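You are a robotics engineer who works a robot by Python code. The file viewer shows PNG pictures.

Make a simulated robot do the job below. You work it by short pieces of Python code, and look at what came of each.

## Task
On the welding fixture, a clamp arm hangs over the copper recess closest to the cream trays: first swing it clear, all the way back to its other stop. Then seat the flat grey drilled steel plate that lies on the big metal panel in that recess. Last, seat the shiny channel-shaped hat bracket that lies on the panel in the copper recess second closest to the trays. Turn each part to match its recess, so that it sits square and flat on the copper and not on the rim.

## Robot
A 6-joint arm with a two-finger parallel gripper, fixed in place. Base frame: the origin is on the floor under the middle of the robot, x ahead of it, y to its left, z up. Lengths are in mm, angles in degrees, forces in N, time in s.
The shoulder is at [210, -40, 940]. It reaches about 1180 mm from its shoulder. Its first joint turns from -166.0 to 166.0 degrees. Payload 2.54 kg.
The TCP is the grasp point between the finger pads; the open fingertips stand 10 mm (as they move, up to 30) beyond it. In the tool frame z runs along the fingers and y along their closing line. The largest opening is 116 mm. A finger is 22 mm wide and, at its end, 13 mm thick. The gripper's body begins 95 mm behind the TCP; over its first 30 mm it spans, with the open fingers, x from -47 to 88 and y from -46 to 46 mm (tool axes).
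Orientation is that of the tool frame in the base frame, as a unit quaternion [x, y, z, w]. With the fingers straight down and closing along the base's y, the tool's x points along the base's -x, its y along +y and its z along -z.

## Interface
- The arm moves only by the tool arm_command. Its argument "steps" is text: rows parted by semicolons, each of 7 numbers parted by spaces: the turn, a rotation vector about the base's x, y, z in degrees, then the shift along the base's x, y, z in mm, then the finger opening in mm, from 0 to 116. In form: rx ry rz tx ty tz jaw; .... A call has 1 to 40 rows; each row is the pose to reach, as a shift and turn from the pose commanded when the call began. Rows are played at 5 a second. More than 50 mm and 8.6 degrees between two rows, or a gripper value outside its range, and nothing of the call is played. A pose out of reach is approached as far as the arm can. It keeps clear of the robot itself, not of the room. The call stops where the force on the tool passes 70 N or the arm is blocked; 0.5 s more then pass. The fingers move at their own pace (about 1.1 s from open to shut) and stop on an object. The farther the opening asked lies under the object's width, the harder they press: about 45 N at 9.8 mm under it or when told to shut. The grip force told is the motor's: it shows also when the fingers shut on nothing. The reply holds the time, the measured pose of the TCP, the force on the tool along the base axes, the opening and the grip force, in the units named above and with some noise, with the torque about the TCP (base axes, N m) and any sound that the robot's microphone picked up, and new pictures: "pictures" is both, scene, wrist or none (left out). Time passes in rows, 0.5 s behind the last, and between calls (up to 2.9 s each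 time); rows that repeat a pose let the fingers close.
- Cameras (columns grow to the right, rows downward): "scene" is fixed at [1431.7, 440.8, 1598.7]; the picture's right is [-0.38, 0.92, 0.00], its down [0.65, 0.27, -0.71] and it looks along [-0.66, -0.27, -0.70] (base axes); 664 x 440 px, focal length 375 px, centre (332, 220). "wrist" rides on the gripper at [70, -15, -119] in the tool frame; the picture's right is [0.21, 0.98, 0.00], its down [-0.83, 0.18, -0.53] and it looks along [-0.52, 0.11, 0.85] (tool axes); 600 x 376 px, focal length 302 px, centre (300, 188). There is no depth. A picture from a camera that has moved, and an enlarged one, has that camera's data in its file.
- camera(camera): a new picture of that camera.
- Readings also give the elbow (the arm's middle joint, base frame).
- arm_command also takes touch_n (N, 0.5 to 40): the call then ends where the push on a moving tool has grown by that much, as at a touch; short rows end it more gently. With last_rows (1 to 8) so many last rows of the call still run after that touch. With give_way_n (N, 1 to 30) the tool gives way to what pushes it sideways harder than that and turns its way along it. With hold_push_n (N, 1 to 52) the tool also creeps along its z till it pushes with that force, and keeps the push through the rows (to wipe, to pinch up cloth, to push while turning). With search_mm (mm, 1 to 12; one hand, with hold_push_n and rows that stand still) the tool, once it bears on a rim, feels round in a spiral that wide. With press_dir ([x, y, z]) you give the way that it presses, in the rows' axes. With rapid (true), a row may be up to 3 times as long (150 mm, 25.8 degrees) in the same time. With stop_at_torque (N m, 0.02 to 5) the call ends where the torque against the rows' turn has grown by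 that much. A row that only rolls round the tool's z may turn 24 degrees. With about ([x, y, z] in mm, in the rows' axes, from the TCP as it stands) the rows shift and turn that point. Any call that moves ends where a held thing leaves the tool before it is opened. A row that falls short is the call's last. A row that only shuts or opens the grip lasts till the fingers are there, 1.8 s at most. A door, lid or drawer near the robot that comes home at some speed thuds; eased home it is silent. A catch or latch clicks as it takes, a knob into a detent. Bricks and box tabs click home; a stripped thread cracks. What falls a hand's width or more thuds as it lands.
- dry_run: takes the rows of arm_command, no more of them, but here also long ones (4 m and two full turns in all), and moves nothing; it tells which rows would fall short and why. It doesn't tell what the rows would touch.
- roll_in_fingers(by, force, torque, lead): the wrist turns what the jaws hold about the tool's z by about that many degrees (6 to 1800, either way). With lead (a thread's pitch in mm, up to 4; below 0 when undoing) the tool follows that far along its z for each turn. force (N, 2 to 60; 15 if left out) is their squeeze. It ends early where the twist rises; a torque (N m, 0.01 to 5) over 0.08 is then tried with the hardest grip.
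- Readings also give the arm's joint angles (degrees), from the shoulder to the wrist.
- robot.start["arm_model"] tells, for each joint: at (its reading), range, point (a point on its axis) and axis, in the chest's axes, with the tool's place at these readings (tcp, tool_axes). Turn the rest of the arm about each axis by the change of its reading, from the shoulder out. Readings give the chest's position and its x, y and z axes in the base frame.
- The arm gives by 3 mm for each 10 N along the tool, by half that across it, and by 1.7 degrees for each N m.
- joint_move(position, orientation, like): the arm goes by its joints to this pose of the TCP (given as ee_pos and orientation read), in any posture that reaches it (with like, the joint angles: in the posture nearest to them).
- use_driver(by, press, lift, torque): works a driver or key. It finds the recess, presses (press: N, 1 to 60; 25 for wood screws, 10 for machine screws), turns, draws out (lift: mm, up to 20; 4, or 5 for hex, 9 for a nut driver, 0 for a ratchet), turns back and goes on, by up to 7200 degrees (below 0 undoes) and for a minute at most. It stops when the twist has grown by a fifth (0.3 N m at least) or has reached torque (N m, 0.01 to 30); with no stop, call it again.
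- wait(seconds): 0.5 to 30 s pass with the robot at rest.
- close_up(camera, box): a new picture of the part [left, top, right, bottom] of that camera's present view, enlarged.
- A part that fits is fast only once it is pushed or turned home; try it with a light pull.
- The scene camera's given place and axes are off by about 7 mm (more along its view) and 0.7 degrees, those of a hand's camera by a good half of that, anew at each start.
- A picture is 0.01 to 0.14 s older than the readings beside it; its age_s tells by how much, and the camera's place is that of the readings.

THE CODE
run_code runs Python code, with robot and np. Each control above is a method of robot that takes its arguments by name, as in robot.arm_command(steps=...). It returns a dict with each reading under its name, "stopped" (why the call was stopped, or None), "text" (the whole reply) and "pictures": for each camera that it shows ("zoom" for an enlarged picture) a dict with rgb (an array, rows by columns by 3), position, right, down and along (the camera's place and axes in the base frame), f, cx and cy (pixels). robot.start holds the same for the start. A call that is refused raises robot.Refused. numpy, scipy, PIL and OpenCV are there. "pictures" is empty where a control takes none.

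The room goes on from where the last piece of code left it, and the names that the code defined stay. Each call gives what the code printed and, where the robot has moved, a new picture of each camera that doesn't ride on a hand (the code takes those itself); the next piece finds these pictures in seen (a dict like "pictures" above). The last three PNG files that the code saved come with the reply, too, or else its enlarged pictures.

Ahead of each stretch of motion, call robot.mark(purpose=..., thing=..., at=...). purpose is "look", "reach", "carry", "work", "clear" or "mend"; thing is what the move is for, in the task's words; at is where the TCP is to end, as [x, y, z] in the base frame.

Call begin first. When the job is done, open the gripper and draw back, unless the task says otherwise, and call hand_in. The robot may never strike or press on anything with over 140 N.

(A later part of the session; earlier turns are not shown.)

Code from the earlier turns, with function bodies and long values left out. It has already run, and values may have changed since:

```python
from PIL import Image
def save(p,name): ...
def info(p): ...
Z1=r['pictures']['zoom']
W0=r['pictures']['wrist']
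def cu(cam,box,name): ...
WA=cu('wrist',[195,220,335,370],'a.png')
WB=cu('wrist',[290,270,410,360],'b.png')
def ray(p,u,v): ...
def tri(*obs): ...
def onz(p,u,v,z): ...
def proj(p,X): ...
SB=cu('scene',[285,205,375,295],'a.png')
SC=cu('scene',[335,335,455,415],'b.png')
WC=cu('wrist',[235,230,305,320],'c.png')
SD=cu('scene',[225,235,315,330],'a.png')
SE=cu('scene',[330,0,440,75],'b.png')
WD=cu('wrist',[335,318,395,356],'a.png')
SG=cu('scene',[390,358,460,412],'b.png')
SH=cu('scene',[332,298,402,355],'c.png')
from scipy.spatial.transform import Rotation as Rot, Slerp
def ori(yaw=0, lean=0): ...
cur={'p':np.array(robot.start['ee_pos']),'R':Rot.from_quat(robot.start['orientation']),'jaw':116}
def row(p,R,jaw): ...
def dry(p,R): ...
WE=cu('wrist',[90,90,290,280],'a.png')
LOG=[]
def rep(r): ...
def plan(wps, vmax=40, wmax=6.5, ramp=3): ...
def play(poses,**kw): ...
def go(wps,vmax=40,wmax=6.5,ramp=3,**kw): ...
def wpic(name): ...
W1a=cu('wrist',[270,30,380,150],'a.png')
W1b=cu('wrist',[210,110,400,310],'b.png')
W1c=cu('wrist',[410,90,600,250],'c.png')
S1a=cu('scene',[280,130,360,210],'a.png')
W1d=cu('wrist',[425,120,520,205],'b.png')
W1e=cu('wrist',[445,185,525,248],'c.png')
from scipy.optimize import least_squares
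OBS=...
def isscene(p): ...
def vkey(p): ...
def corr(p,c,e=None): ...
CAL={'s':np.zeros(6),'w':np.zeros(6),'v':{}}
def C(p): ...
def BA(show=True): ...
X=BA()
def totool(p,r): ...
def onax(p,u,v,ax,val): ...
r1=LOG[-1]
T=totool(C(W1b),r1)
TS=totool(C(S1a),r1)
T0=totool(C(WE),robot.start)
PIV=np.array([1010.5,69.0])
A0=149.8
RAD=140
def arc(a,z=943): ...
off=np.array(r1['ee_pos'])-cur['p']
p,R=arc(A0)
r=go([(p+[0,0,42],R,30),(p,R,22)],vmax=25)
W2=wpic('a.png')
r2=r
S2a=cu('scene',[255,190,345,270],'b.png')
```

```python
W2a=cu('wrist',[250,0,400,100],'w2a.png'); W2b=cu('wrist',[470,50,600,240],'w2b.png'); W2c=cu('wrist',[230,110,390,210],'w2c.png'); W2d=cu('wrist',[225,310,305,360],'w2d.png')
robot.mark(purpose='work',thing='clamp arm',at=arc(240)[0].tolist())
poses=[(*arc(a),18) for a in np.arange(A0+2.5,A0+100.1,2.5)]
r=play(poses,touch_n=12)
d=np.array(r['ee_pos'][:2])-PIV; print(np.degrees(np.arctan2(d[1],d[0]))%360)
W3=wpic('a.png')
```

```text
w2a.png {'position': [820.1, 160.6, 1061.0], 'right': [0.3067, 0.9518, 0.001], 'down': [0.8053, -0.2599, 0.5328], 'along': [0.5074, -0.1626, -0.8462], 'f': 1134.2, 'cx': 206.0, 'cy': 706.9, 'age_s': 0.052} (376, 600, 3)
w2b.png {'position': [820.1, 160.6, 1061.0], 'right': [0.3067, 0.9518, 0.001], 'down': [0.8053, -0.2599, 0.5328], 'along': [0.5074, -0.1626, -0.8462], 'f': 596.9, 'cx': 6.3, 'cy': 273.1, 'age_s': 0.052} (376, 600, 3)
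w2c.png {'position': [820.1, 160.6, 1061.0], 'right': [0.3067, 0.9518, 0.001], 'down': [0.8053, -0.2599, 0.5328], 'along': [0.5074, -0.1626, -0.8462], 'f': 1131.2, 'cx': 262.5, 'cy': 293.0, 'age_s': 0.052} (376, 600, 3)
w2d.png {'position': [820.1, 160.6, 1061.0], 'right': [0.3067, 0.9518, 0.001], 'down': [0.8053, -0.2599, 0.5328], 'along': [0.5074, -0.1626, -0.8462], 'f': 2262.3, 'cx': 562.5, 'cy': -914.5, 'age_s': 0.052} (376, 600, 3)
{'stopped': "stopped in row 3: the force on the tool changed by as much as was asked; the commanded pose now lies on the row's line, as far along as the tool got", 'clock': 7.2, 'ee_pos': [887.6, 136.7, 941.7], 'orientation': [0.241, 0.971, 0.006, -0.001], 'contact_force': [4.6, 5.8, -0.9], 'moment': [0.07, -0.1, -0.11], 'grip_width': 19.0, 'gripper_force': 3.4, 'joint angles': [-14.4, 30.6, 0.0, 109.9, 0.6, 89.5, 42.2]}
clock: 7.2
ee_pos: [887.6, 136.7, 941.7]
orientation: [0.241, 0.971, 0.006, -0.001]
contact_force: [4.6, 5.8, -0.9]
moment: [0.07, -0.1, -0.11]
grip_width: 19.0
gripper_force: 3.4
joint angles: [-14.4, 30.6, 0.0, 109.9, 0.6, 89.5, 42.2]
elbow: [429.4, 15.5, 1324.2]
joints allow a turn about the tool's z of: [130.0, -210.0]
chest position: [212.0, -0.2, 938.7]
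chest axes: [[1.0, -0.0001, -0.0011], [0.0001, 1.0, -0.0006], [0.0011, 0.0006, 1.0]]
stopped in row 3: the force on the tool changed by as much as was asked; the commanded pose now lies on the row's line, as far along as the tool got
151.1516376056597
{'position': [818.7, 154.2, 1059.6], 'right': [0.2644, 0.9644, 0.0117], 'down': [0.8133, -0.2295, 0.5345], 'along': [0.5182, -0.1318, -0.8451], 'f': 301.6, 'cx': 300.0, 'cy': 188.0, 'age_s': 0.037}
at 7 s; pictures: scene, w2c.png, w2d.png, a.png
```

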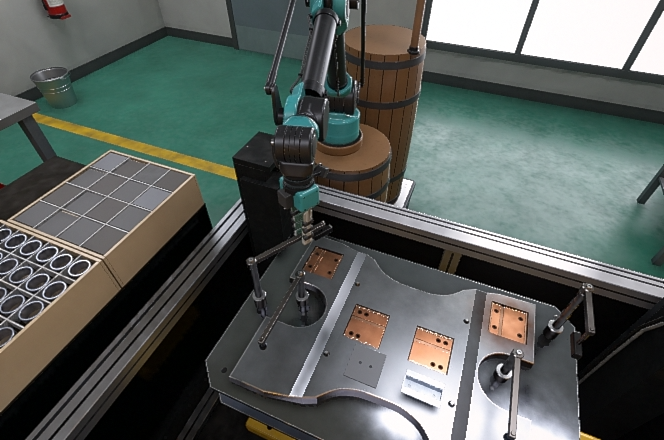

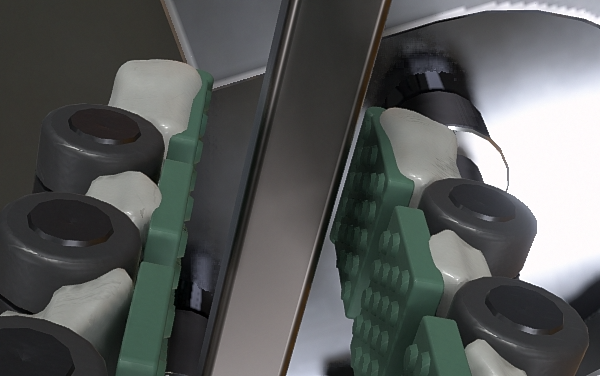

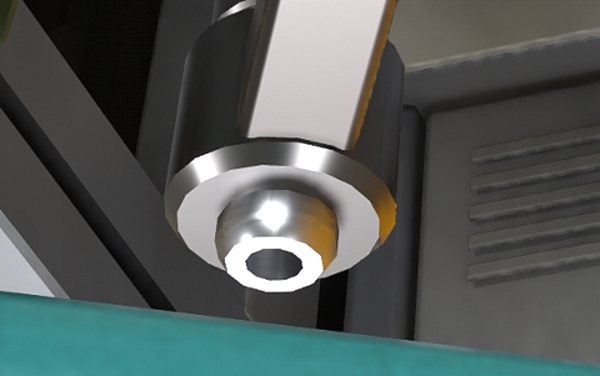

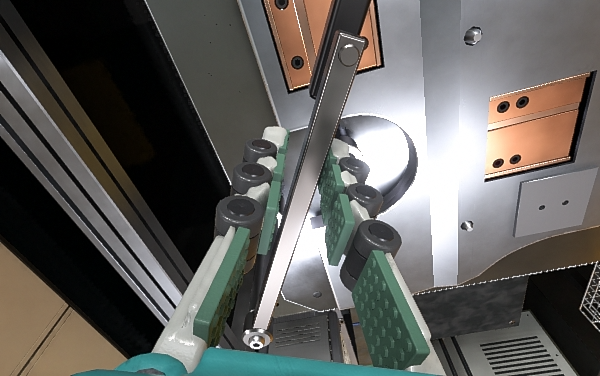

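```python
S3a=cu('scene',[255,190,345,270],'b.png')
print(onz(C(W2),337,52,934.6),onz(C(W3),349,55,934.6))
save(W2a,'a.png');save(W2b,'c.png')
```

```text
b.png {'position': [1431.7, 440.8, 1598.7], 'right': [-0.3834, 0.9236, 0.0], 'down': [0.649, 0.2694, -0.7115], 'along': [-0.6571, -0.2728, -0.7027], 'f': 2063.7, 'cx': 508.0, 'cy': 165.0, 'age_s': 0.102} (440, 664, 3)
[839.4 168.7 934.6] [840.4 168.6 934.6]
at 7 s; pictures: b.png, a.png, c.png
```

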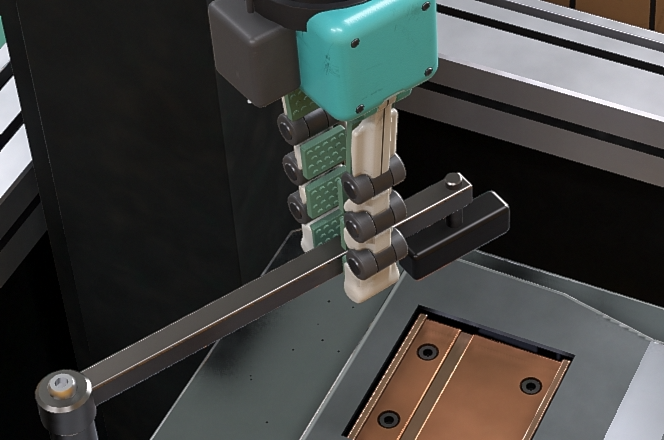

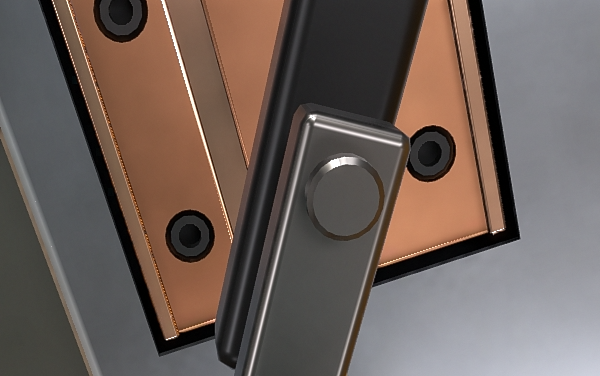

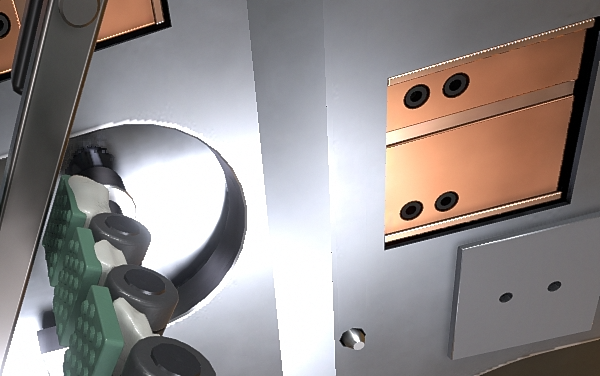

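```python
robot.mark(purpose='work',thing='clamp arm',at=arc(80)[0].tolist())
p,R=arc(152.3); cur.update(p=p,R=R)
poses=[(*arc(a),18) for a in np.arange(149,64.9,-3)]
r=play(poses,touch_n=16)
d=np.array(r['ee_pos'][:2])-PIV; print(np.degrees(np.arctan2(d[1],d[0]))%360,np.linalg.norm(d))
W4=wpic('a.png'); r4=r
```

```text
{'stopped': None, 'clock': 16.0, 'ee_pos': [1070.1, 197.0, 939.5], 'orientation': [0.843, 0.538, 0.002, 0.002], 'contact_force': [0.1, 0.4, -0.3], 'moment': [-0.03, -0.02, 0.03], 'grip_width': 17.9, 'gripper_force': 0.1, 'joint angles': [-15.5, 63.6, 0.0, 82.8, -0.1, 89.7, 130.5]}
65.03213592933443 141.19546734934514
{'position': [1085.8, 267.8, 1059.5], 'right': [0.9759, -0.2186, 0.0056], 'down': [-0.1877, -0.8244, 0.5339], 'along': [-0.112, -0.522, -0.8455], 'f': 301.6, 'cx': 300.0, 'cy': 188.0, 'age_s': 0.041}
at 16 s; pictures: scene, a.png
```

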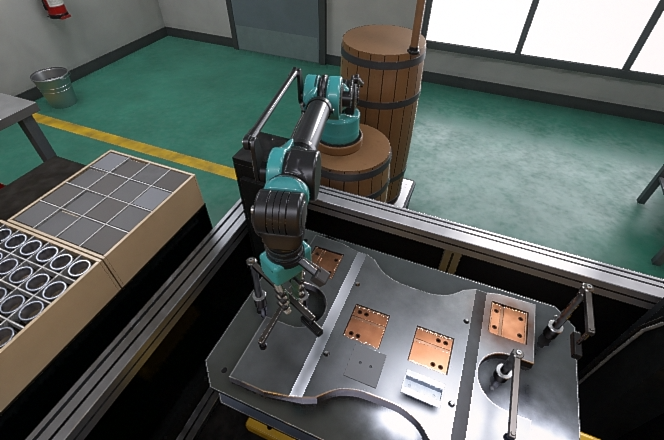

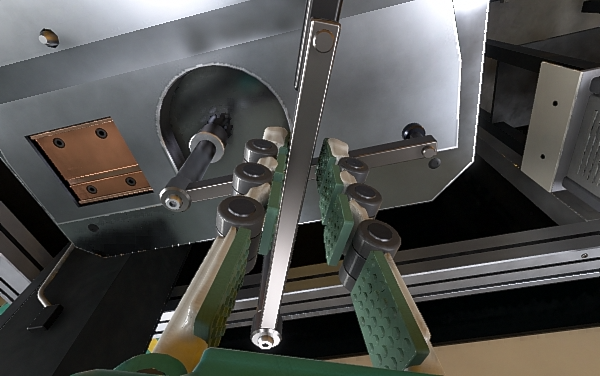

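```python
W4a=cu('wrist',[15,100,175,215],'a.png'); W4b=cu('wrist',[0,10,200,220],'b.png'); W4d=cu('wrist',[225,310,305,360],'c.png')
def arc2(a):
    t=np.clip((65-a)/65,0,1.2); rad=140-30*min(t,1); lean=14*min(1,t*1.5); yaw=-115-42*min(t,1.08)
    phi=np.radians(abs((a-180)-yaw)); jaw=22*np.tan(phi)+12/np.cos(phi)+7+4*min(1,t*3)
    return (np.r_[PIV+rad*np.array([np.cos(np.radians(a)),np.sin(np.radians(a))])-[15*np.sin(np.radians(lean)),0],943],Rot.from_euler('y',-lean,degrees=True)*ori(yaw,0),jaw)
poses=[arc2(a) for a in np.arange(62,-10.1,-3)]
print(robot.dry_run(steps='; '.join(row(*q) for q in poses))['text']); print([round(q[2]) for q in poses])
print(tri((C(W4),429,152),(C(Z1),197,383)))
```

```text
a.png {'position': [1085.8, 267.8, 1059.5], 'right': [0.9759, -0.2186, 0.0056], 'down': [-0.1877, -0.8244, 0.5339], 'along': [-0.112, -0.522, -0.8455], 'f': 986.2, 'cx': 970.3, 'cy': 287.7, 'age_s': 0.041} (376, 600, 3)
b.png {'position': [1085.8, 267.8, 1059.5], 'right': [0.9759, -0.2186, 0.0056], 'down': [-0.1877, -0.8244, 0.5339], 'along': [-0.112, -0.522, -0.8455], 'f': 540.1, 'cx': 537.1, 'cy': 318.7, 'age_s': 0.041} (376, 600, 3)
c.png {'position': [1085.8, 267.8, 1059.5], 'right': [0.9759, -0.2186, 0.0056], 'down': [-0.1877, -0.8244, 0.5339], 'along': [-0.112, -0.522, -0.8455], 'f': 2262.3, 'cx': 562.5, 'cy': -914.5, 'age_s': 0.041} (376, 600, 3)
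every row is in reach
[20, 21, 22, 23, 24, 25, 26, 26, 27, 27, 28, 28, 29, 29, 30, 30, 31, 31, 32, 32, 33, 34, 34, 35, 37]
(array([1150.3,  168. ,  882.1]), [0.6, 0.6])
at 16 s; pictures: scene, a.png, b.png, c.png
```

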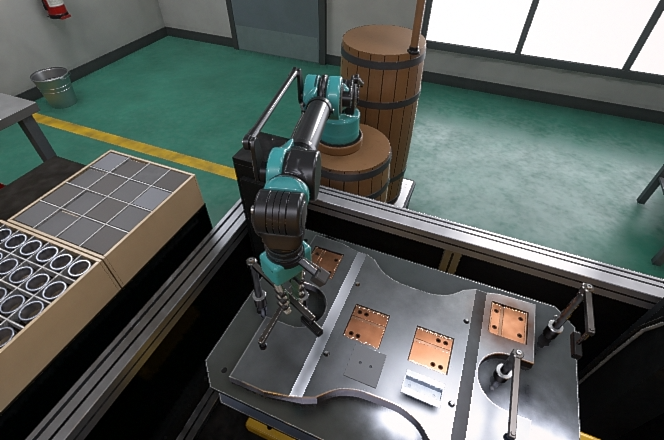

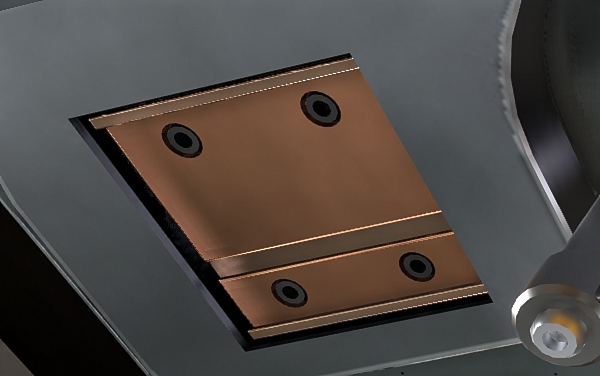

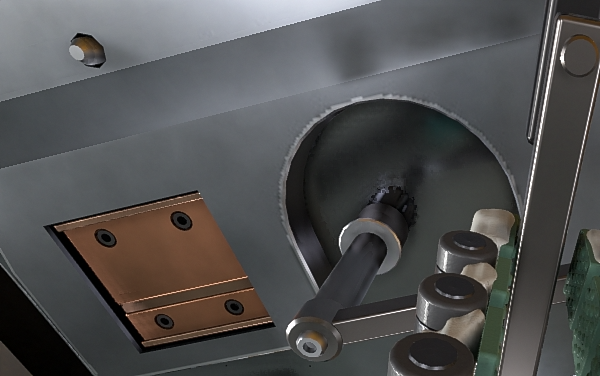

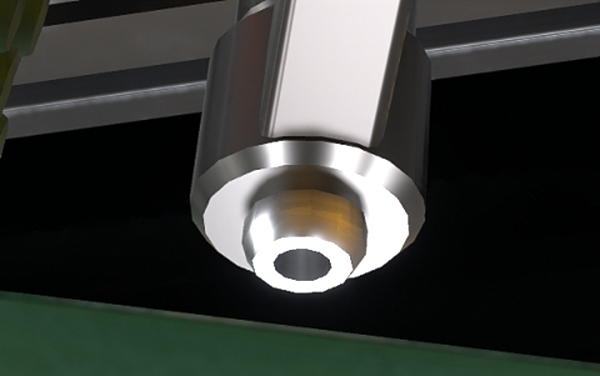

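```python
robot.mark(purpose='work',thing='clamp arm',at=arc2(-3)[0].tolist())
r=play(poses,touch_n=9)
d=np.array(r['ee_pos'][:2])-PIV; print(np.degrees(np.arctan2(d[1],d[0])),np.linalg.norm(d))
W5=wpic('a.png'); r5=r
S5a=cu('scene',[170,230,330,390],'b.png')
```

```text
{'stopped': "stopped in row 25: the force on the tool changed by as much as was asked; the commanded pose now lies on the row's line, as far along as the tool got", 'clock': 23.1, 'ee_pos': [1117.7, 60.5, 942.0], 'orientation': [0.978, 0.167, 0.121, 0.022], 'contact_force': [1.4, 1.8, -0.5], 'moment': [0.05, 0.04, 0.0], 'grip_width': 36.9, 'gripper_force': 0.6, 'joint angles': [-6.8, 53.5, 0.0, 93.5, -1.9, 75.9, 167.6]}
clock: 23.1
ee_pos: [1117.7, 60.5, 942.0]
orientation: [0.978, 0.167, 0.121, 0.022]
contact_force: [1.4, 1.8, -0.5]
moment: [0.05, 0.04, 0.0]
grip_width: 36.9
gripper_force: 0.6
joint angles: [-6.8, 53.5, 0.0, 93.5, -1.9, 75.9, 167.6]
elbow: [565.8, 1.5, 1206.9]
joints allow a turn about the tool's z of: [0.0, -340.0]
chest position: [212.0, -0.7, 938.6]
chest axes: [[1.0, -0.0002, -0.0012], [0.0002, 1.0, -0.0002], [0.0012, 0.0002, 1.0]]
stopped in row 25: the force on the tool changed by as much as was asked; the commanded pose now lies on the row's line, as far along as the tool got
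-4.533557165327104 107.53645893370309
{'position': [1146.7, 98.2, 1070.2], 'right': [0.5104, -0.85, 0.1304], 'down': [-0.8275, -0.4442, 0.3436], 'along': [-0.2341, -0.2833, -0.93], 'f': 301.6, 'cx': 300.0, 'cy': 188.0, 'age_s': 0.047}
b.png {'position': [1431.7, 440.8, 1598.7], 'right': [-0.3834, 0.9236, 0.0], 'down': [0.649, 0.2694, -0.7115], 'along': [-0.6571, -0.2728, -0.7027], 'f': 1031.9, 'cx': 557.5, 'cy': -27.5, 'age_s': 0.045} (440, 664, 3)
at 23 s; pictures: scene, a.png, b.png
```

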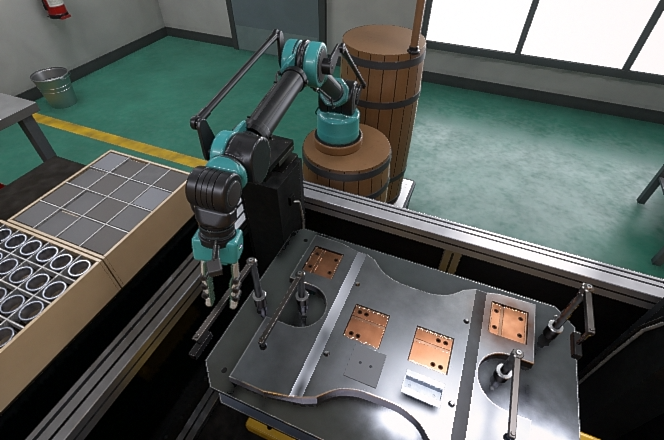

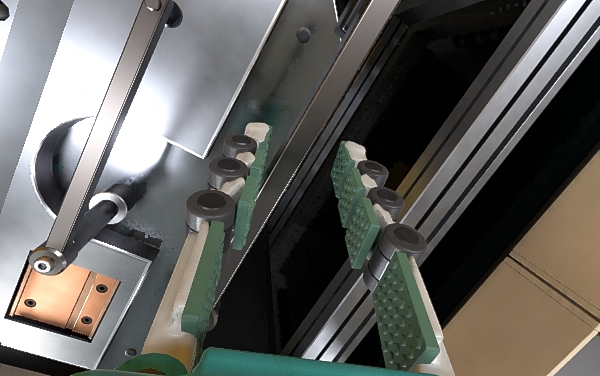

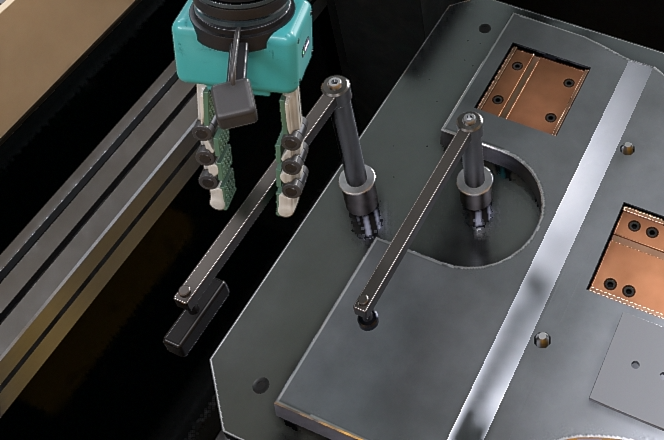

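```python
t=onz(C(S5a),184.5,291,934.6); print(t,np.degrees(np.arctan2(t[1]-X['piv'][1],t[0]-X['piv'][0])))
W5a=cu('wrist',[0,235,140,355],'a.png'); W5c=cu('wrist',[230,110,390,210],'b.png'); S5b=cu('scene',[185,270,265,325],'c.png')
def add(p,**k):
    for n,(u,v) in k.items(): OBS.setdefault(n,[]).append((p,u,v))
add(W2a,r1s3=(190,236.5),r1s4=(430,153),r1c=(520,239),r1d=(160,356),tip=(345,200))
add(W2b,r2s1=(416,96),r2s2=(455.5,85),r2s3=(411.5,210),r2s4=(447,201.5),r2d=(384,250),ph1=(506,297.5),ph2=(554.5,286.5))
add(W2d,piv=(273,264)); add(W4d,piv=(303,265))
add(W4a,r1s2=(182,140.5),r1s4=(320.5,108.5),r1s1=(289.5,293),r1s3=(417.5,267),r1b=(68,118),r1a=(246,351),r1d=(493,302),r1c=(351,53),piv2=(555,339))
add(W4b,pin1=(77.5,52))
X=BA()
```

```text
[1213.7   71.5  934.6] 0.6172565652707571
a.png {'position': [1146.7, 98.2, 1070.2], 'right': [0.5104, -0.85, 0.1304], 'down': [-0.8275, -0.4442, 0.3436], 'along': [-0.2341, -0.2833, -0.93], 'f': 945.1, 'cx': 940.0, 'cy': -147.3, 'age_s': 0.047} (376, 600, 3)
b.png {'position': [1146.7, 98.2, 1070.2], 'right': [0.5104, -0.85, 0.1304], 'down': [-0.8275, -0.4442, 0.3436], 'along': [-0.2341, -0.2833, -0.93], 'f': 1131.2, 'cx': 262.5, 'cy': 293.0, 'age_s': 0.047} (376, 600, 3)
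c.png {'position': [1431.7, 440.8, 1598.7], 'right': [-0.3834, 0.9236, 0.0], 'down': [0.649, 0.2694, -0.7115], 'along': [-0.6571, -0.2728, -0.7027], 'f': 3001.8, 'cx': 1188.0, 'cy': -400.0, 'age_s': 0.045} (440, 664, 3)
rms 0.7800407337291616 s [-0.34, 0.25, -0.26, -5.83, 3.85, -5.77] w [-0.21, -0.0, 0.04, -2.15, 0.41, -0.22] sd w [0.09, 0.08, 0.13, 0.76, 1.71, 2.65]
r1s1 [818.5 140.3 775. ] [0.6 0.7 3.1] [0.5, 1.0, 0.1, 0.6]
r1s2 [818.7 198.2 775.2] [0.7 0.8 3.1] [0.2, 0.3, 0.4, 0.3]
r1s3 [866.3 140.4 775.1] [0.6 0.7 3.1] [0.5, 0.2, 0.6, 0.6, 0.4]
r1s4 [866.3 198.2 775.1] [0.6 0.7 3.1] [0.1, 1.1, 0.2, 0.4]
r1a [795.7 125.2 781.2] [0.6 0.7 3.1] [0.7, 0.3, 0.1, 0.2]
r1b [795.9 213.8 781.4] [0.7 0.8 3.1] [1.4, 0.8, 0.5, 0.2]
r1c [889.4 213.4 781.5] [0.6 0.7 3.1] [1.3, 1.2, 0.3, 0.5, 0.6]
r1d [889.  125.3 781.6] [0.6 0.6 3.1] [0.7, 0.5, 0.3, 0.5, 0.6]
r2a [938.5 300.3 789.6] [0.8 0.9 3.1] [0.3, 0.5, 0.4]
r2b [938.5 388.7 789.9] [0.9 1.  3.1] [0.2, 0.7, 0.3]
r2c [1032.   388.6  790.2] [1.  1.  3.1] [0.1, 0.8, 0.4]
r2d [1032.   300.3  789.6] [0.9 0.8 3.1] [0.1, 0.3, 0.2, 0.2]
r2s1 [954.2 316.5 783.4] [0.8 0.9 3.1] [0.3, 0.6, 0.3, 0.8]
r2s2 [954.3 333.6 783.3] [0.9 0.9 3.1] [0.4, 0.3, 0.3, 0.5]
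r2s3 [1016.   316.5  783.6] [0.9 0.9 3.1] [0.1, 0.7, 0.1, 0.6]
r2s4 [1016.1  333.5  783.7] [0.9 0.9 3.1] [0.0, 0.3, 0.2, 0.1]
ph1 [1080.   361.3  794.8] [1.1 0.9 3.1] [0.1, 0.1, 0.1, 0.1]
ph2 [1080.   385.2  794.8] [1.1 1.  3.1] [0.6, 0.5, 0.4, 0.2]
pa [1040.7  336.6  793.9] [1.  0.9 3.1] [1.6, 1.8, 1.0]
pb [1041.3  409.9  794.4] [1.1 1.  3.1] [0.2, 1.5, 0.4]
pc [1118.8  409.6  794.9] [1.2 1.  3.1] [0.5, 1.5, 0.6]
pd [1119.   336.9  794.2] [1.1 0.9 3.1] [0.8, 1.1, 0.2]
b1 [1060.8  459.8  809.5] [1.2 1.1 3.1] [0.1, 0.1]
b2 [1062.   540.7  809. ] [1.4 1.3 3.1] [0.1, 0.1]
b3 [1112.8  540.   810.5] [1.5 1.3 3.1] [0.3, 0.3]
b4 [1112.1  459.   810. ] [1.3 1.1 3.1] [0.1, 0.3, 0.7]
piv [1013.9   67.1  937.7] [0.6 0.5 3. ] [1.0, 5.8, 3.8, 0.5, 0.1]
piv2 [967.2 164.1 881. ] [0.6 0.6 3.1] [0.5, 0.2, 0.7, 0.2]
tip [841.9 167.  934.3] [0.6 0.7 3.1] [1.6, 2.2, 0.4, 0.3]
pin1 [882.8 283.8 796.6] [0.8 0.9 3.1] [0.3, 0.6, 0.4, 0.3]
at 23 s; pictures: a.png, b.png, c.png
```

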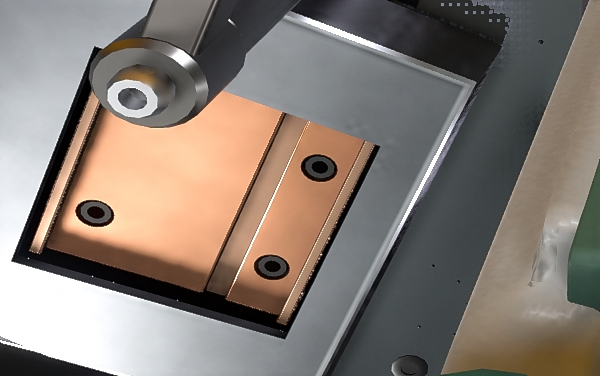

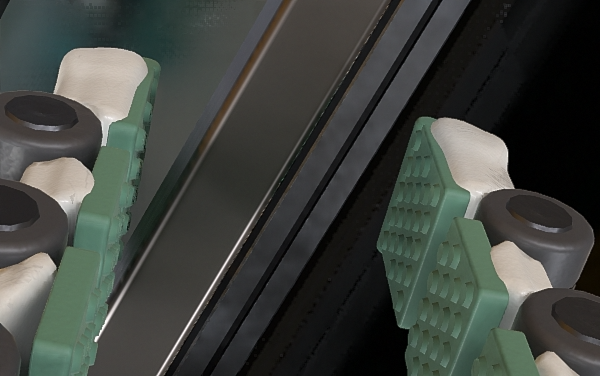

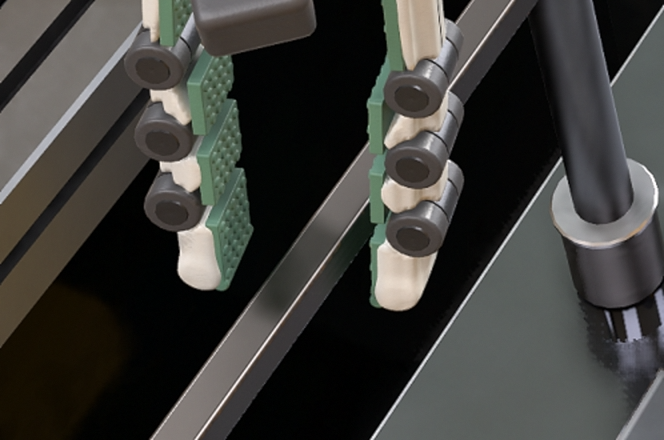

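```python
OBS['piv']=[o for o in OBS['piv'] if o[0] is not WA and o[0] is not W1b]
add(W5a,r1s2=(95,213),r1s3=(319,168),r1s1=(271.5,267),piv2=(133,100),r1b=(11,261),r1a=(286,339),r1d=(380,146))
X=BA(False)
for n in ['r1a','r1b','r1c','r1d','r1s1','r2a','r2b','r2c','r2d','r2s1','pa','pb','pc','pd','ph1','ph2','piv']: print(n,X[n])
t=onz(C(S5a),184.5,291,X['tip'][2]); print(t)
import cv2
def ortho(p,x0,x1,y0,y1,z,s=6,grid=10):
    p=C(p);xs=np.arange(x0,x1,1/s);ys=np.arange(y0,y1,1/s);XX,YY=np.meshgrid(xs,ys,indexing='ij')
    uv=proj(p,np.c_[XX.ravel(),YY.ravel(),np.full(XX.size,z)]).reshape(*XX.shape,2).astype(np.float32)
    im=cv2.remap(np.asarray(p['rgb']).astype(np.uint8),uv[...,0]-.5,uv[...,1]-.5,cv2.INTER_CUBIC)
    for x in range(int(np.ceil(x0/grid)*grid),int(x1),grid):
        v=int((x-x0)*s);cv2.line(im,(0,v),(12,v),(0,255,0),1);cv2.putText(im,str(x),(14,v+4),0,.35,(0,255,0),1)
    for y in range(int(np.ceil(y0/grid)*grid),int(y1),grid):
        u=int((y-y0)*s);cv2.line(im,(u,0),(u,12),(0,255,0),1);cv2.putText(im,str(y),(u-10,24),0,.35,(0,255,0),1)
    return im
z=X['r1s1'][2]
Image.fromarray(np.vstack([np.hstack([ortho(p,788,898,115,225,z) for p in ps]) for ps in [(W1a,W2a),(W4a,W5a)]])).save('a.png')
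z=X['r2s1'][2]
Image.fromarray(np.hstack([ortho(p,930,1040,290,400,z) for p in (W1d,SH)])).save('b.png')
```

```text
rms 0.5475689951292532 s [-0.31, 0.3, -0.24, -6.14, 4.01, -7.88] w [-0.18, -0.06, 0.06, -1.28, 0.97, -1.44] sd w [0.08, 0.07, 0.12, 0.64, 1.3, 2.37]
r1a [795.6 125.7 781.9]
r1b [795.8 214.4 782. ]
r1c [889.5 214.  782.1]
r1d [889.1 125.7 782.2]
r1s1 [818.4 141.  775.7]
r2a [938.7 300.9 790.2]
r2b [938.8 389.5 790.5]
r2c [1032.4  389.3  790.7]
r2d [1032.4  300.9  790. ]
r2s1 [954.5 317.2 784. ]
pa [1041.1  337.3  794.4]
pb [1041.7  410.7  794.9]
pc [1119.3  410.3  795.2]
pd [1119.6  337.5  794.6]
ph1 [1080.4  361.9  795.2]
ph2 [1080.4  385.9  795.2]
piv [1014.4   67.4  938.8]
[1214.4   67.8  935. ]
at 23 s; pictures: a.png, b.png
```

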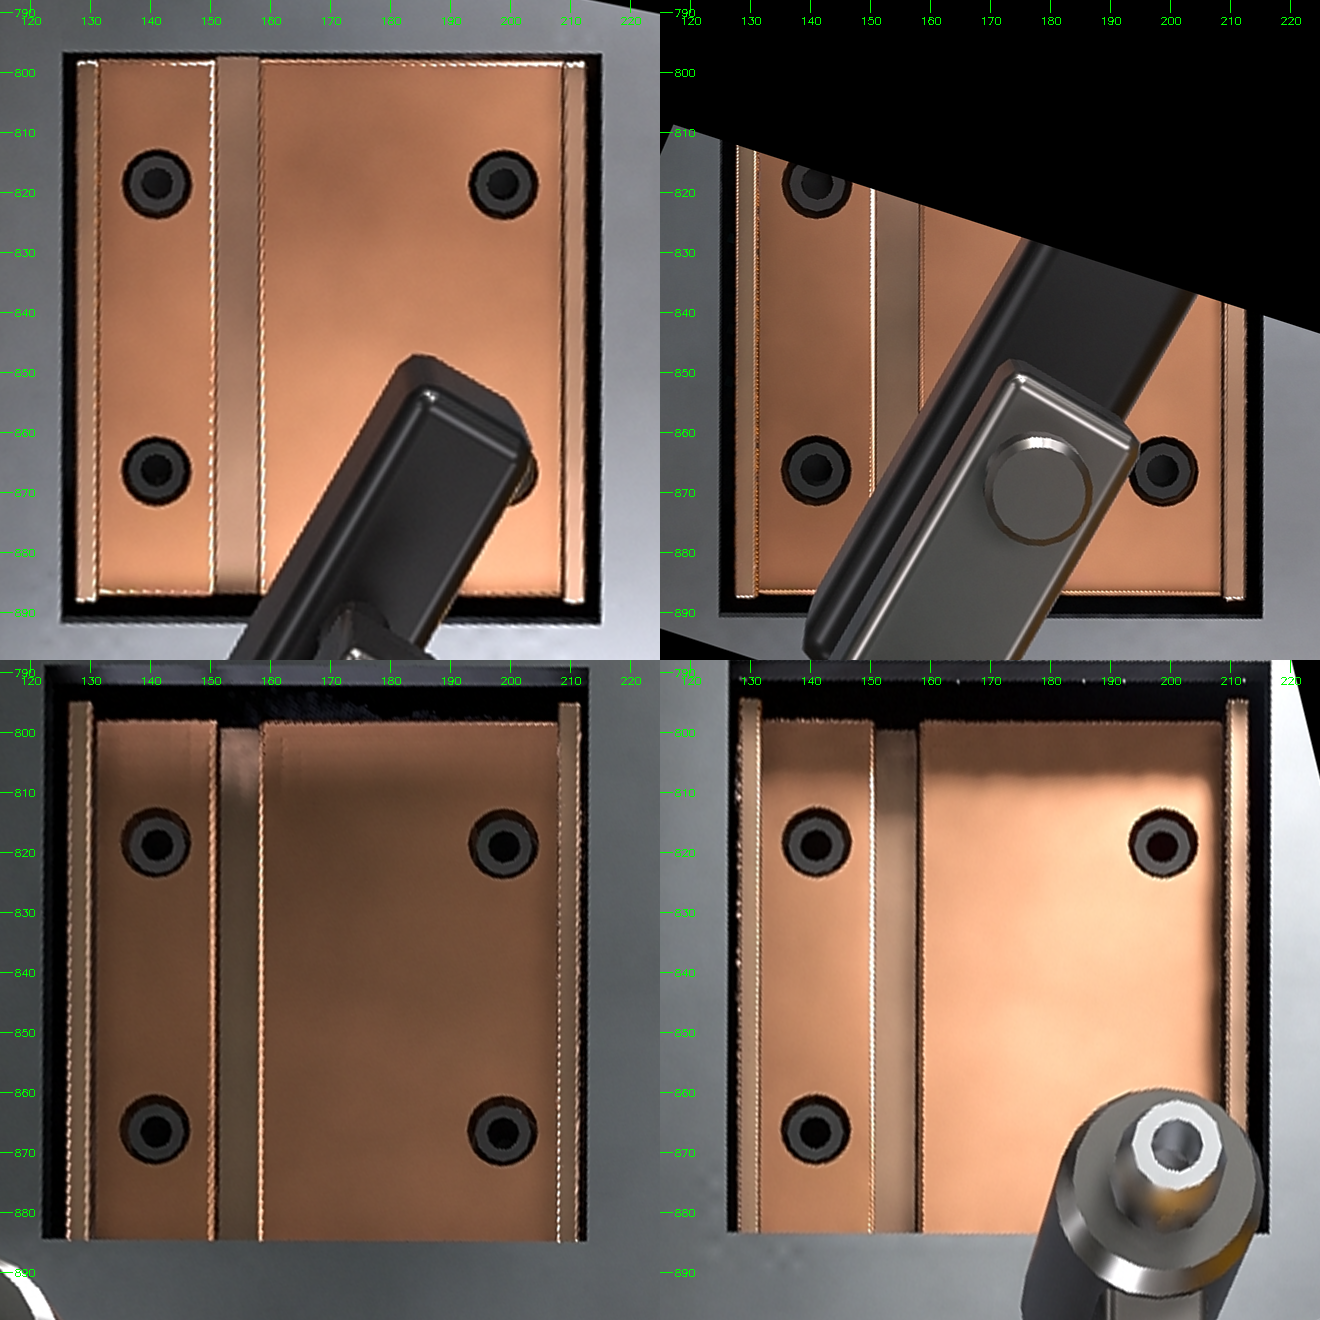

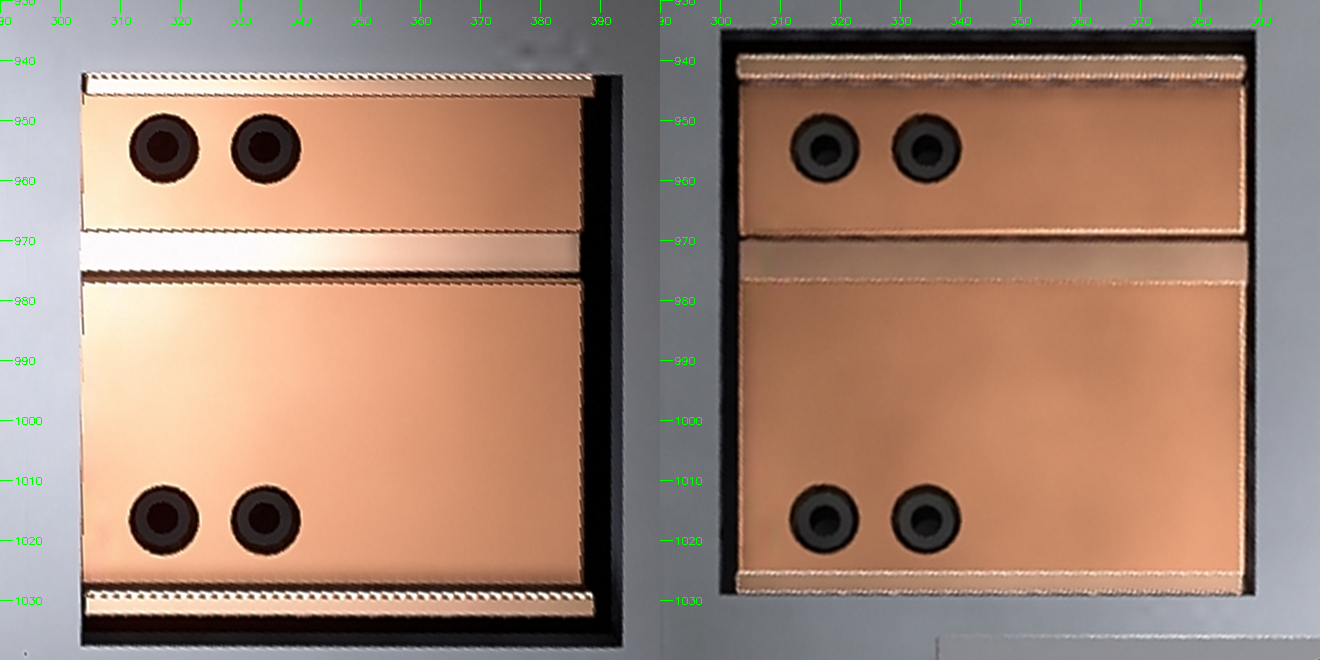

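```python
# distal knuckle disc centres (tool +x face) in wrist views
for p,r_,pts in [(W0,robot.start,[(127,140),(471,207)]),(W1b,r1,[(151,51),(458,112)]),(W5c,r5,[(43,110),(562,210)]),(W2c,r2,[(105,123),(482,204)])]:
    T=totool(C(p),r_); out=[]
    for xx in (12,14):
        out.append([onax(T,u,v,0,xx) for u,v in pts])
    print(r_['grip_width'],T['position'],out)
# scene: knuckle discs
for p,r_,pts,xx in [(SE,robot.start,[(176,194),(462,237),(178,84),(481,123)],-13),(S1a,r1,[(233,264),(353,349),(228,173),(355,260)],-13),(S2a,r2,[(297,207),(361,271),(289,127),(357,194)],-13),(S5b,r5,[(170,211),(412,239),(150,70),(414,97)],13)]:
    T=totool(C(p),r_); print(r_['grip_width'],[onax(T,u,v,0,xx) for u,v in pts])
TS=totool(C(S1a),r1)
for u,v in [(258,325),(295,303)]: print(onax(TS,u,v,1,-25.5))
cur.update(p=np.array(r5['ee_pos']),R=Rot.from_quat(r5['orientation']),jaw=37)
for p,y,l in [((1080,374,818),0,l) for l in (8,10,12,14)]+[((1087-25*np.sin(np.radians(l)),500,825),0,l) for l in (24,26,28,30)]:
    print(np.array(p),y,l,dry(p,ori(y,l))[:110])
```

```text
115.8 [  70.8  -15.3 -119.8] [[array([ 12. , -69.6, -13.8]), array([ 12. ,  72.3, -15. ])], [array([ 14. , -67.8, -17.4]), array([ 14. ,  69.3, -18.6])]]
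51.1 [  70.9  -18.  -118.6] [[array([ 12. , -38.4,   6.4]), array([12. , 38.7,  6.7])], [array([ 14. , -37.7,   2.2]), array([14. , 36.8,  2.4])]]
36.9 [  68.   -16.6 -119.1] [[array([ 12. , -30.2,   1.4]), array([12. , 32.8,  2.3])], [array([ 14. , -29.7,  -2.9]), array([14. , 31. , -2.1])]]
21.9 [  69.6  -16.7 -119.5] [[array([ 12. , -23. ,   4.1]), array([12. , 23.4,  2.4])], [array([ 14. , -22.8,  -0.2]), array([14. , 22. , -1.9])]]
115.8 [array([-13. , -69.3, -15.4]), array([-13. ,  72.5, -15.1]), array([-13. , -71.1, -63.8]), array([-13. ,  73.8, -64.4])]
51.1 [array([-13. , -38.5,   2.4]), array([-13. ,  38.9,   2.8]), array([-13. , -37.8, -46.6]), array([-13. ,  40.9, -45.7])]
21.9 [array([-13. , -24. ,   4.6]), array([-13. ,  26.6,   2.2]), array([-13. , -24.2, -44.7]), array([-13. ,  27.6, -46.1])]
36.9 [array([13. , 30.6,  1.1]), array([ 13. , -31.4,   2. ]), array([ 13. ,  31.9, -46. ]), array([ 13. , -33.5, -46.3])]
[-11.4 -25.5  30.2]
[ 10.5 -25.5  30.1]
[1080  374  818] 0 8 every row is in reach
[1080  374  818] 0 10 every row is in reach
[1080  374  818] 0 12 every row is in reach
[1080  374  818] 0 14 every row is in reach
[1076.8  500.   825. ] 0 24 would fall short: row 1 (row 1: joint 2 at its end (1 is at the shoulder); short by 14.0 mm and 5.0 degrees; n
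[1076.  500.  825.] 0 26 every row is in reach
[1075.3  500.   825. ] 0 28 every row is in reach
[1074.5  500.   825. ] 0 30 every row is in reach
at 23 s; pictures: scene
```

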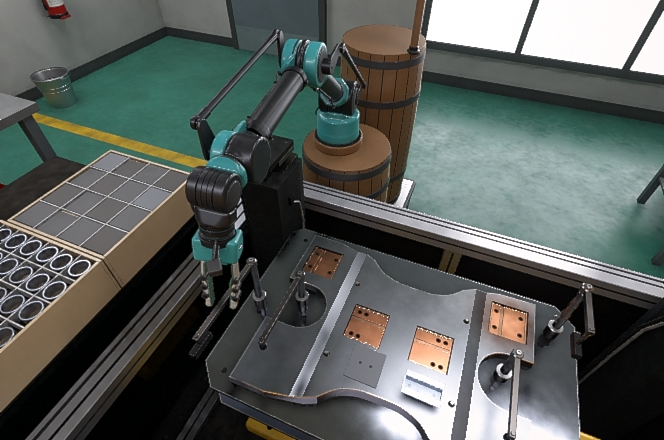

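```python
def ext(w): return 30-55+np.sqrt(55**2-(w/2-15)**2)
def oriy(yaw,lean): return Rot.from_euler('y',-lean,degrees=True)*ori(yaw,0)
p5=np.array(r5['ee_pos'])
ps=plan([(p5+[-8,5,50],cur['R'],40),((1075,170,1000),oriy(-105,13),55),((1058,320,940),oriy(-35,12),76),((1072,373.5,850),oriy(0,10),84)],wmax=7.5)
print(len(ps),robot.dry_run(steps='; '.join(row(*q) for q in ps))['text'])
robot.mark(purpose='reach',thing='flat grey drilled steel plate',at=[1080,374,818])
r=play(ps); r6=r
W6=wpic('a.png')
W6a=cu('wrist',[200,50,420,220],'b.png')
S6a=cu('scene',[320,300,420,400],'c.png')
```

```text
25 every row is in reach
{'stopped': None, 'clock': 29.1, 'ee_pos': [1071.9, 372.8, 852.0], 'orientation': [0.0, 0.996, 0.0, 0.087], 'contact_force': [0.0, 0.0, -0.2], 'moment': [0.04, 0.03, -0.01], 'grip_width': 82.5, 'gripper_force': 0.1, 'joint angles': [-26.7, 71.0, 0.0, 88.5, -4.5, 81.0, 27.2]}
{'position': [982.6, 356.4, 955.4], 'right': [-0.2081, 0.9774, -0.0371], 'down': [0.7201, 0.1788, 0.6704], 'along': [0.6618, 0.1129, -0.7411], 'f': 301.6, 'cx': 300.0, 'cy': 188.0, 'age_s': 0.035}
b.png {'position': [982.6, 356.4, 955.4], 'right': [-0.2081, 0.9774, -0.0371], 'down': [0.7201, 0.1788, 0.6704], 'along': [0.6618, 0.1129, -0.7411], 'f': 667.2, 'cx': 277.9, 'cy': 305.2, 'age_s': 0.035} (376, 600, 3)
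c.png {'position': [1431.7, 440.8, 1598.7], 'right': [-0.3834, 0.9236, 0.0], 'down': [0.649, 0.2694, -0.7115], 'along': [-0.6571, -0.2728, -0.7027], 'f': 1651.0, 'cx': 164.8, 'cy': -352.0, 'age_s': 0.066} (440, 664, 3)
at 29 s; pictures: scene, a.png, b.png, c.png
```

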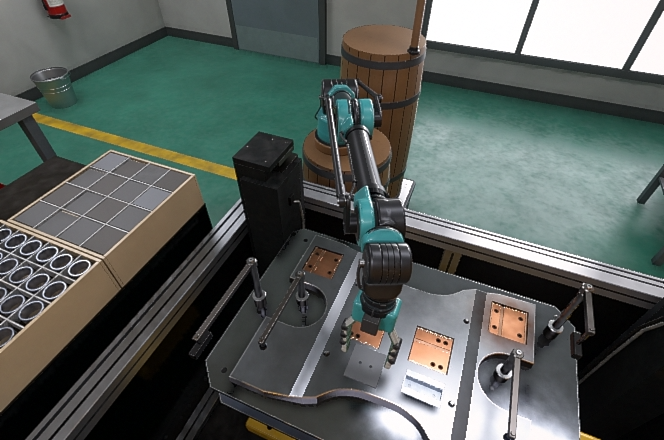

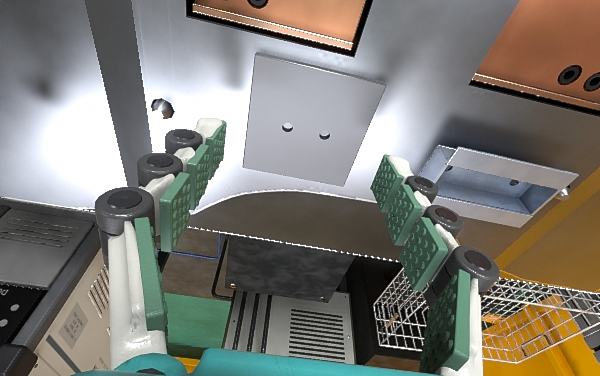

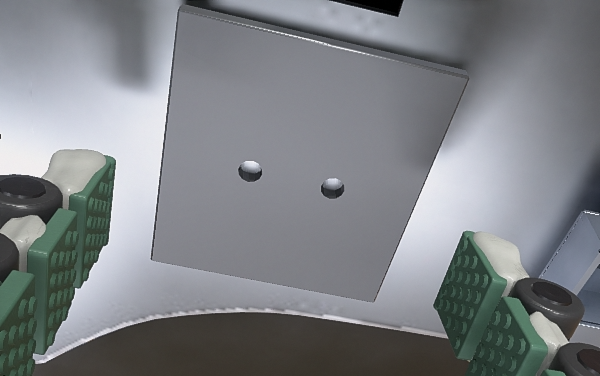

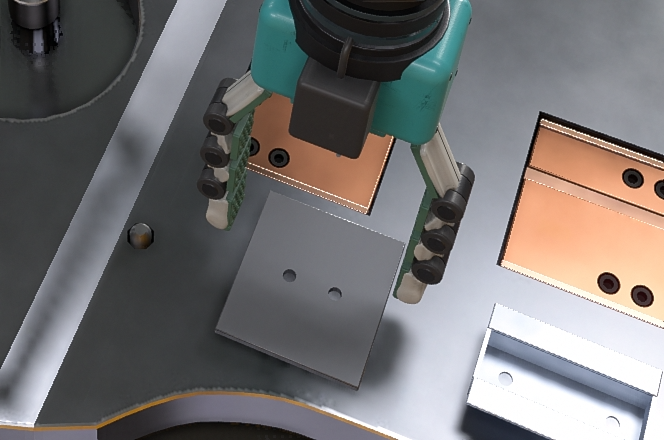

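```python
add(W6a,ph1=(250,171),ph2=(332.5,187.5),pa=(180,11),pb=(469,78),pc=(374,302),pd=(151,260))
for n in ['pa','pb','pc','pd']: OBS[n]=[o for o in OBS[n] if o[0] is not WB]
X=BA(False)
for n in ['r1a','r1c','r2a','r2c','pa','pb','pc','pd','ph1','ph2']: print(n,X[n],[round(float(np.linalg.norm(proj(C(p),X[n])-[u,v])),1) for p,u,v in OBS[n]])
print([onz(C(W6a),u,v,X['ph1'][2]) for u,v in [(180,11),(469,78),(374,302),(151,260)]])
print(np.round(CAL['v'][vkey(W6)],2).tolist())
T=totool(C(W6a),r6); print([onax(T,u,v,0,11) for u,v in [(116,157),(466,230)]])
T=totool(C(S6a),r6); print([onax(T,u,v,0,-13) for u,v in [(210,188),(426,275)]])
W6b=cu('wrist',[400,125,590,240],'a.png'); W6c=cu('wrist',[235,30,400,110],'b.png')
print(dry((1079,374,812),ori(0,9)))
```

```text
rms 0.5334115345491333 s [-0.26, 0.33, -0.13, -6.04, 5.29, -10.34] w [-0.18, -0.11, 0.12, -0.62, 0.67, -1.59] sd w [0.07, 0.06, 0.09, 0.47, 1.27, 1.96]
r1a [795.4 126.  780.9] [0.7, 0.2, 0.2, 0.0, 0.6]
r1c [889.6 214.4 781. ] [1.3, 1.2, 0.3, 0.4, 0.6]
r2a [939.1 301.5 789. ] [0.4, 0.5, 0.5]
r2c [1033.3  390.   789.3] [0.1, 0.7, 0.3]
pa [1042.3  338.1  792.7] [2.3, 1.1, 1.3]
pb [1042.6  411.5  793.4] [0.0, 0.1, 0.2]
pc [1120.4  410.9  793.9] [0.3, 0.4, 0.3]
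pd [1120.5  337.7  793.4] [0.6, 0.7, 0.6]
ph1 [1081.3  362.4  793.9] [0.2, 0.1, 0.1, 0.2, 0.3]
ph2 [1081.3  386.4  793.9] [0.5, 0.5, 0.4, 0.5, 0.6]
[array([1042.1,  338.4,  793.9]), array([1042.4,  411.3,  793.9]), array([1120.3,  410.9,  793.9]), array([1119.9,  337.6,  793.9])]
[-0.03, 0.01, 0.01, 0.04, 0.19, -0.39]
[array([ 11. , -41.8,  25.1]), array([11. , 41. , 23.3])]
[array([-13. , -53.8,  -4. ]), array([-13. ,  54.1,  -1.4])]
a.png {'position': [982.6, 356.4, 955.4], 'right': [-0.2081, 0.9774, -0.0371], 'down': [0.7201, 0.1788, 0.6704], 'along': [0.6618, 0.1129, -0.7411], 'f': 952.6, 'cx': -315.8, 'cy': 205.4, 'age_s': 0.035} (376, 600, 3)
b.png {'position': [982.6, 356.4, 955.4], 'right': [-0.2081, 0.9774, -0.0371], 'down': [0.7201, 0.1788, 0.6704], 'along': [0.6618, 0.1129, -0.7411], 'f': 1096.9, 'cx': 236.4, 'cy': 617.1, 'age_s': 0.035} (376, 600, 3)
every row is in reach
at 29 s; pictures: scene, a.png, b.png
```

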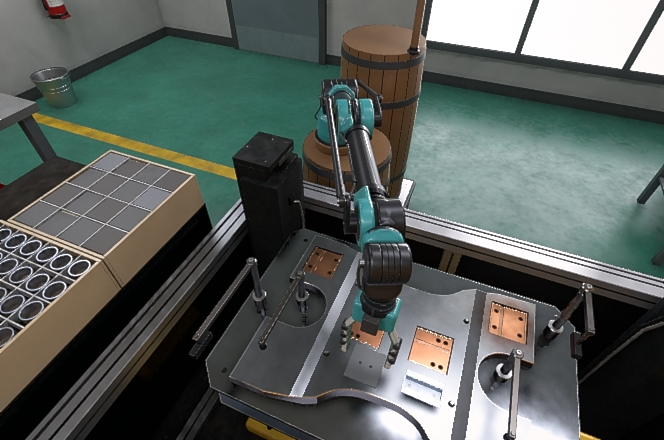

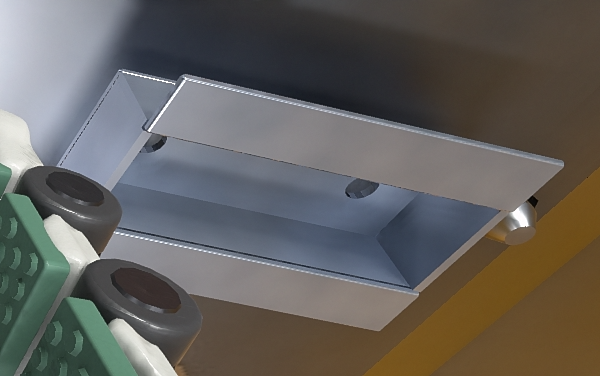

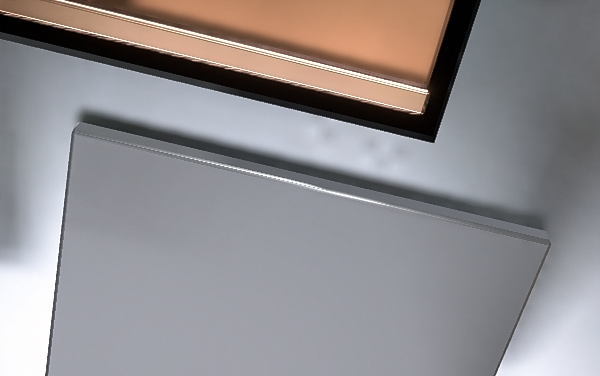

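```python
Rg=ori(-0.2,8.7)
ps=plan([((1080.5,374.8,819),Rg,84)],vmax=5,ramp=1)+[(np.array([1080.5,374.8,z]),Rg,84) for z in np.arange(818,806,-1)]
print(robot.dry_run(steps='; '.join(row(*q) for q in ps))['text'])
r=play(ps,touch_n=3); r7=r
W7=wpic('a.png'); S7a=cu('scene',[330,325,410,395],'b.png')
```

```text
every row is in reach
{'stopped': "stopped in row 12: the force on the tool changed by as much as was asked; the commanded pose now lies on the row's line, as far along as the tool got", 'clock': 32.0, 'ee_pos': [1080.8, 375.2, 817.3], 'orientation': [0.001, 0.997, 0.0, 0.076], 'contact_force': [-0.5, 0.2, 1.2], 'moment': [0.01, 0.0, 0.0], 'grip_width': 82.5, 'gripper_force': 0.0, 'joint angles': [-26.5, 78.9, 0.0, 84.8, -3.9, 82.1, 26.9]}
clock: 32.0
ee_pos: [1080.8, 375.2, 817.3]
orientation: [0.001, 0.997, 0.0, 0.076]
contact_force: [-0.5, 0.2, 1.2]
moment: [0.01, 0.0, 0.0]
grip_width: 82.5
gripper_force: 0.0
joint angles: [-26.5, 78.9, 0.0, 84.8, -3.9, 82.1, 26.9]
elbow: [602.0, 156.6, 1029.3]
joints allow a turn about the tool's z of: [140.0, -200.0]
chest position: [212.0, 0.3, 938.7]
chest axes: [[1.0, 0.0, -0.0011], [0.0, 1.0, -0.001], [0.0011, 0.001, 1.0]]
stopped in row 12: the force on the tool changed by as much as was asked; the commanded pose now lies on the row's line, as far along as the tool got
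{'position': [993.3, 360.9, 922.8], 'right': [-0.2103, 0.9771, -0.033], 'down': [0.735, 0.1802, 0.6537], 'along': [0.6446, 0.1132, -0.7561], 'f': 301.6, 'cx': 300.0, 'cy': 188.0, 'age_s': 0.044}
b.png {'position': [1431.7, 440.8, 1598.7], 'right': [-0.3834, 0.9236, 0.0], 'down': [0.649, 0.2694, -0.7115], 'along': [-0.6571, -0.2728, -0.7027], 'f': 2358.6, 'cx': 93.1, 'cy': -660.0, 'age_s': 0.075} (440, 664, 3)
at 32 s; pictures: scene, a.png, b.png
```

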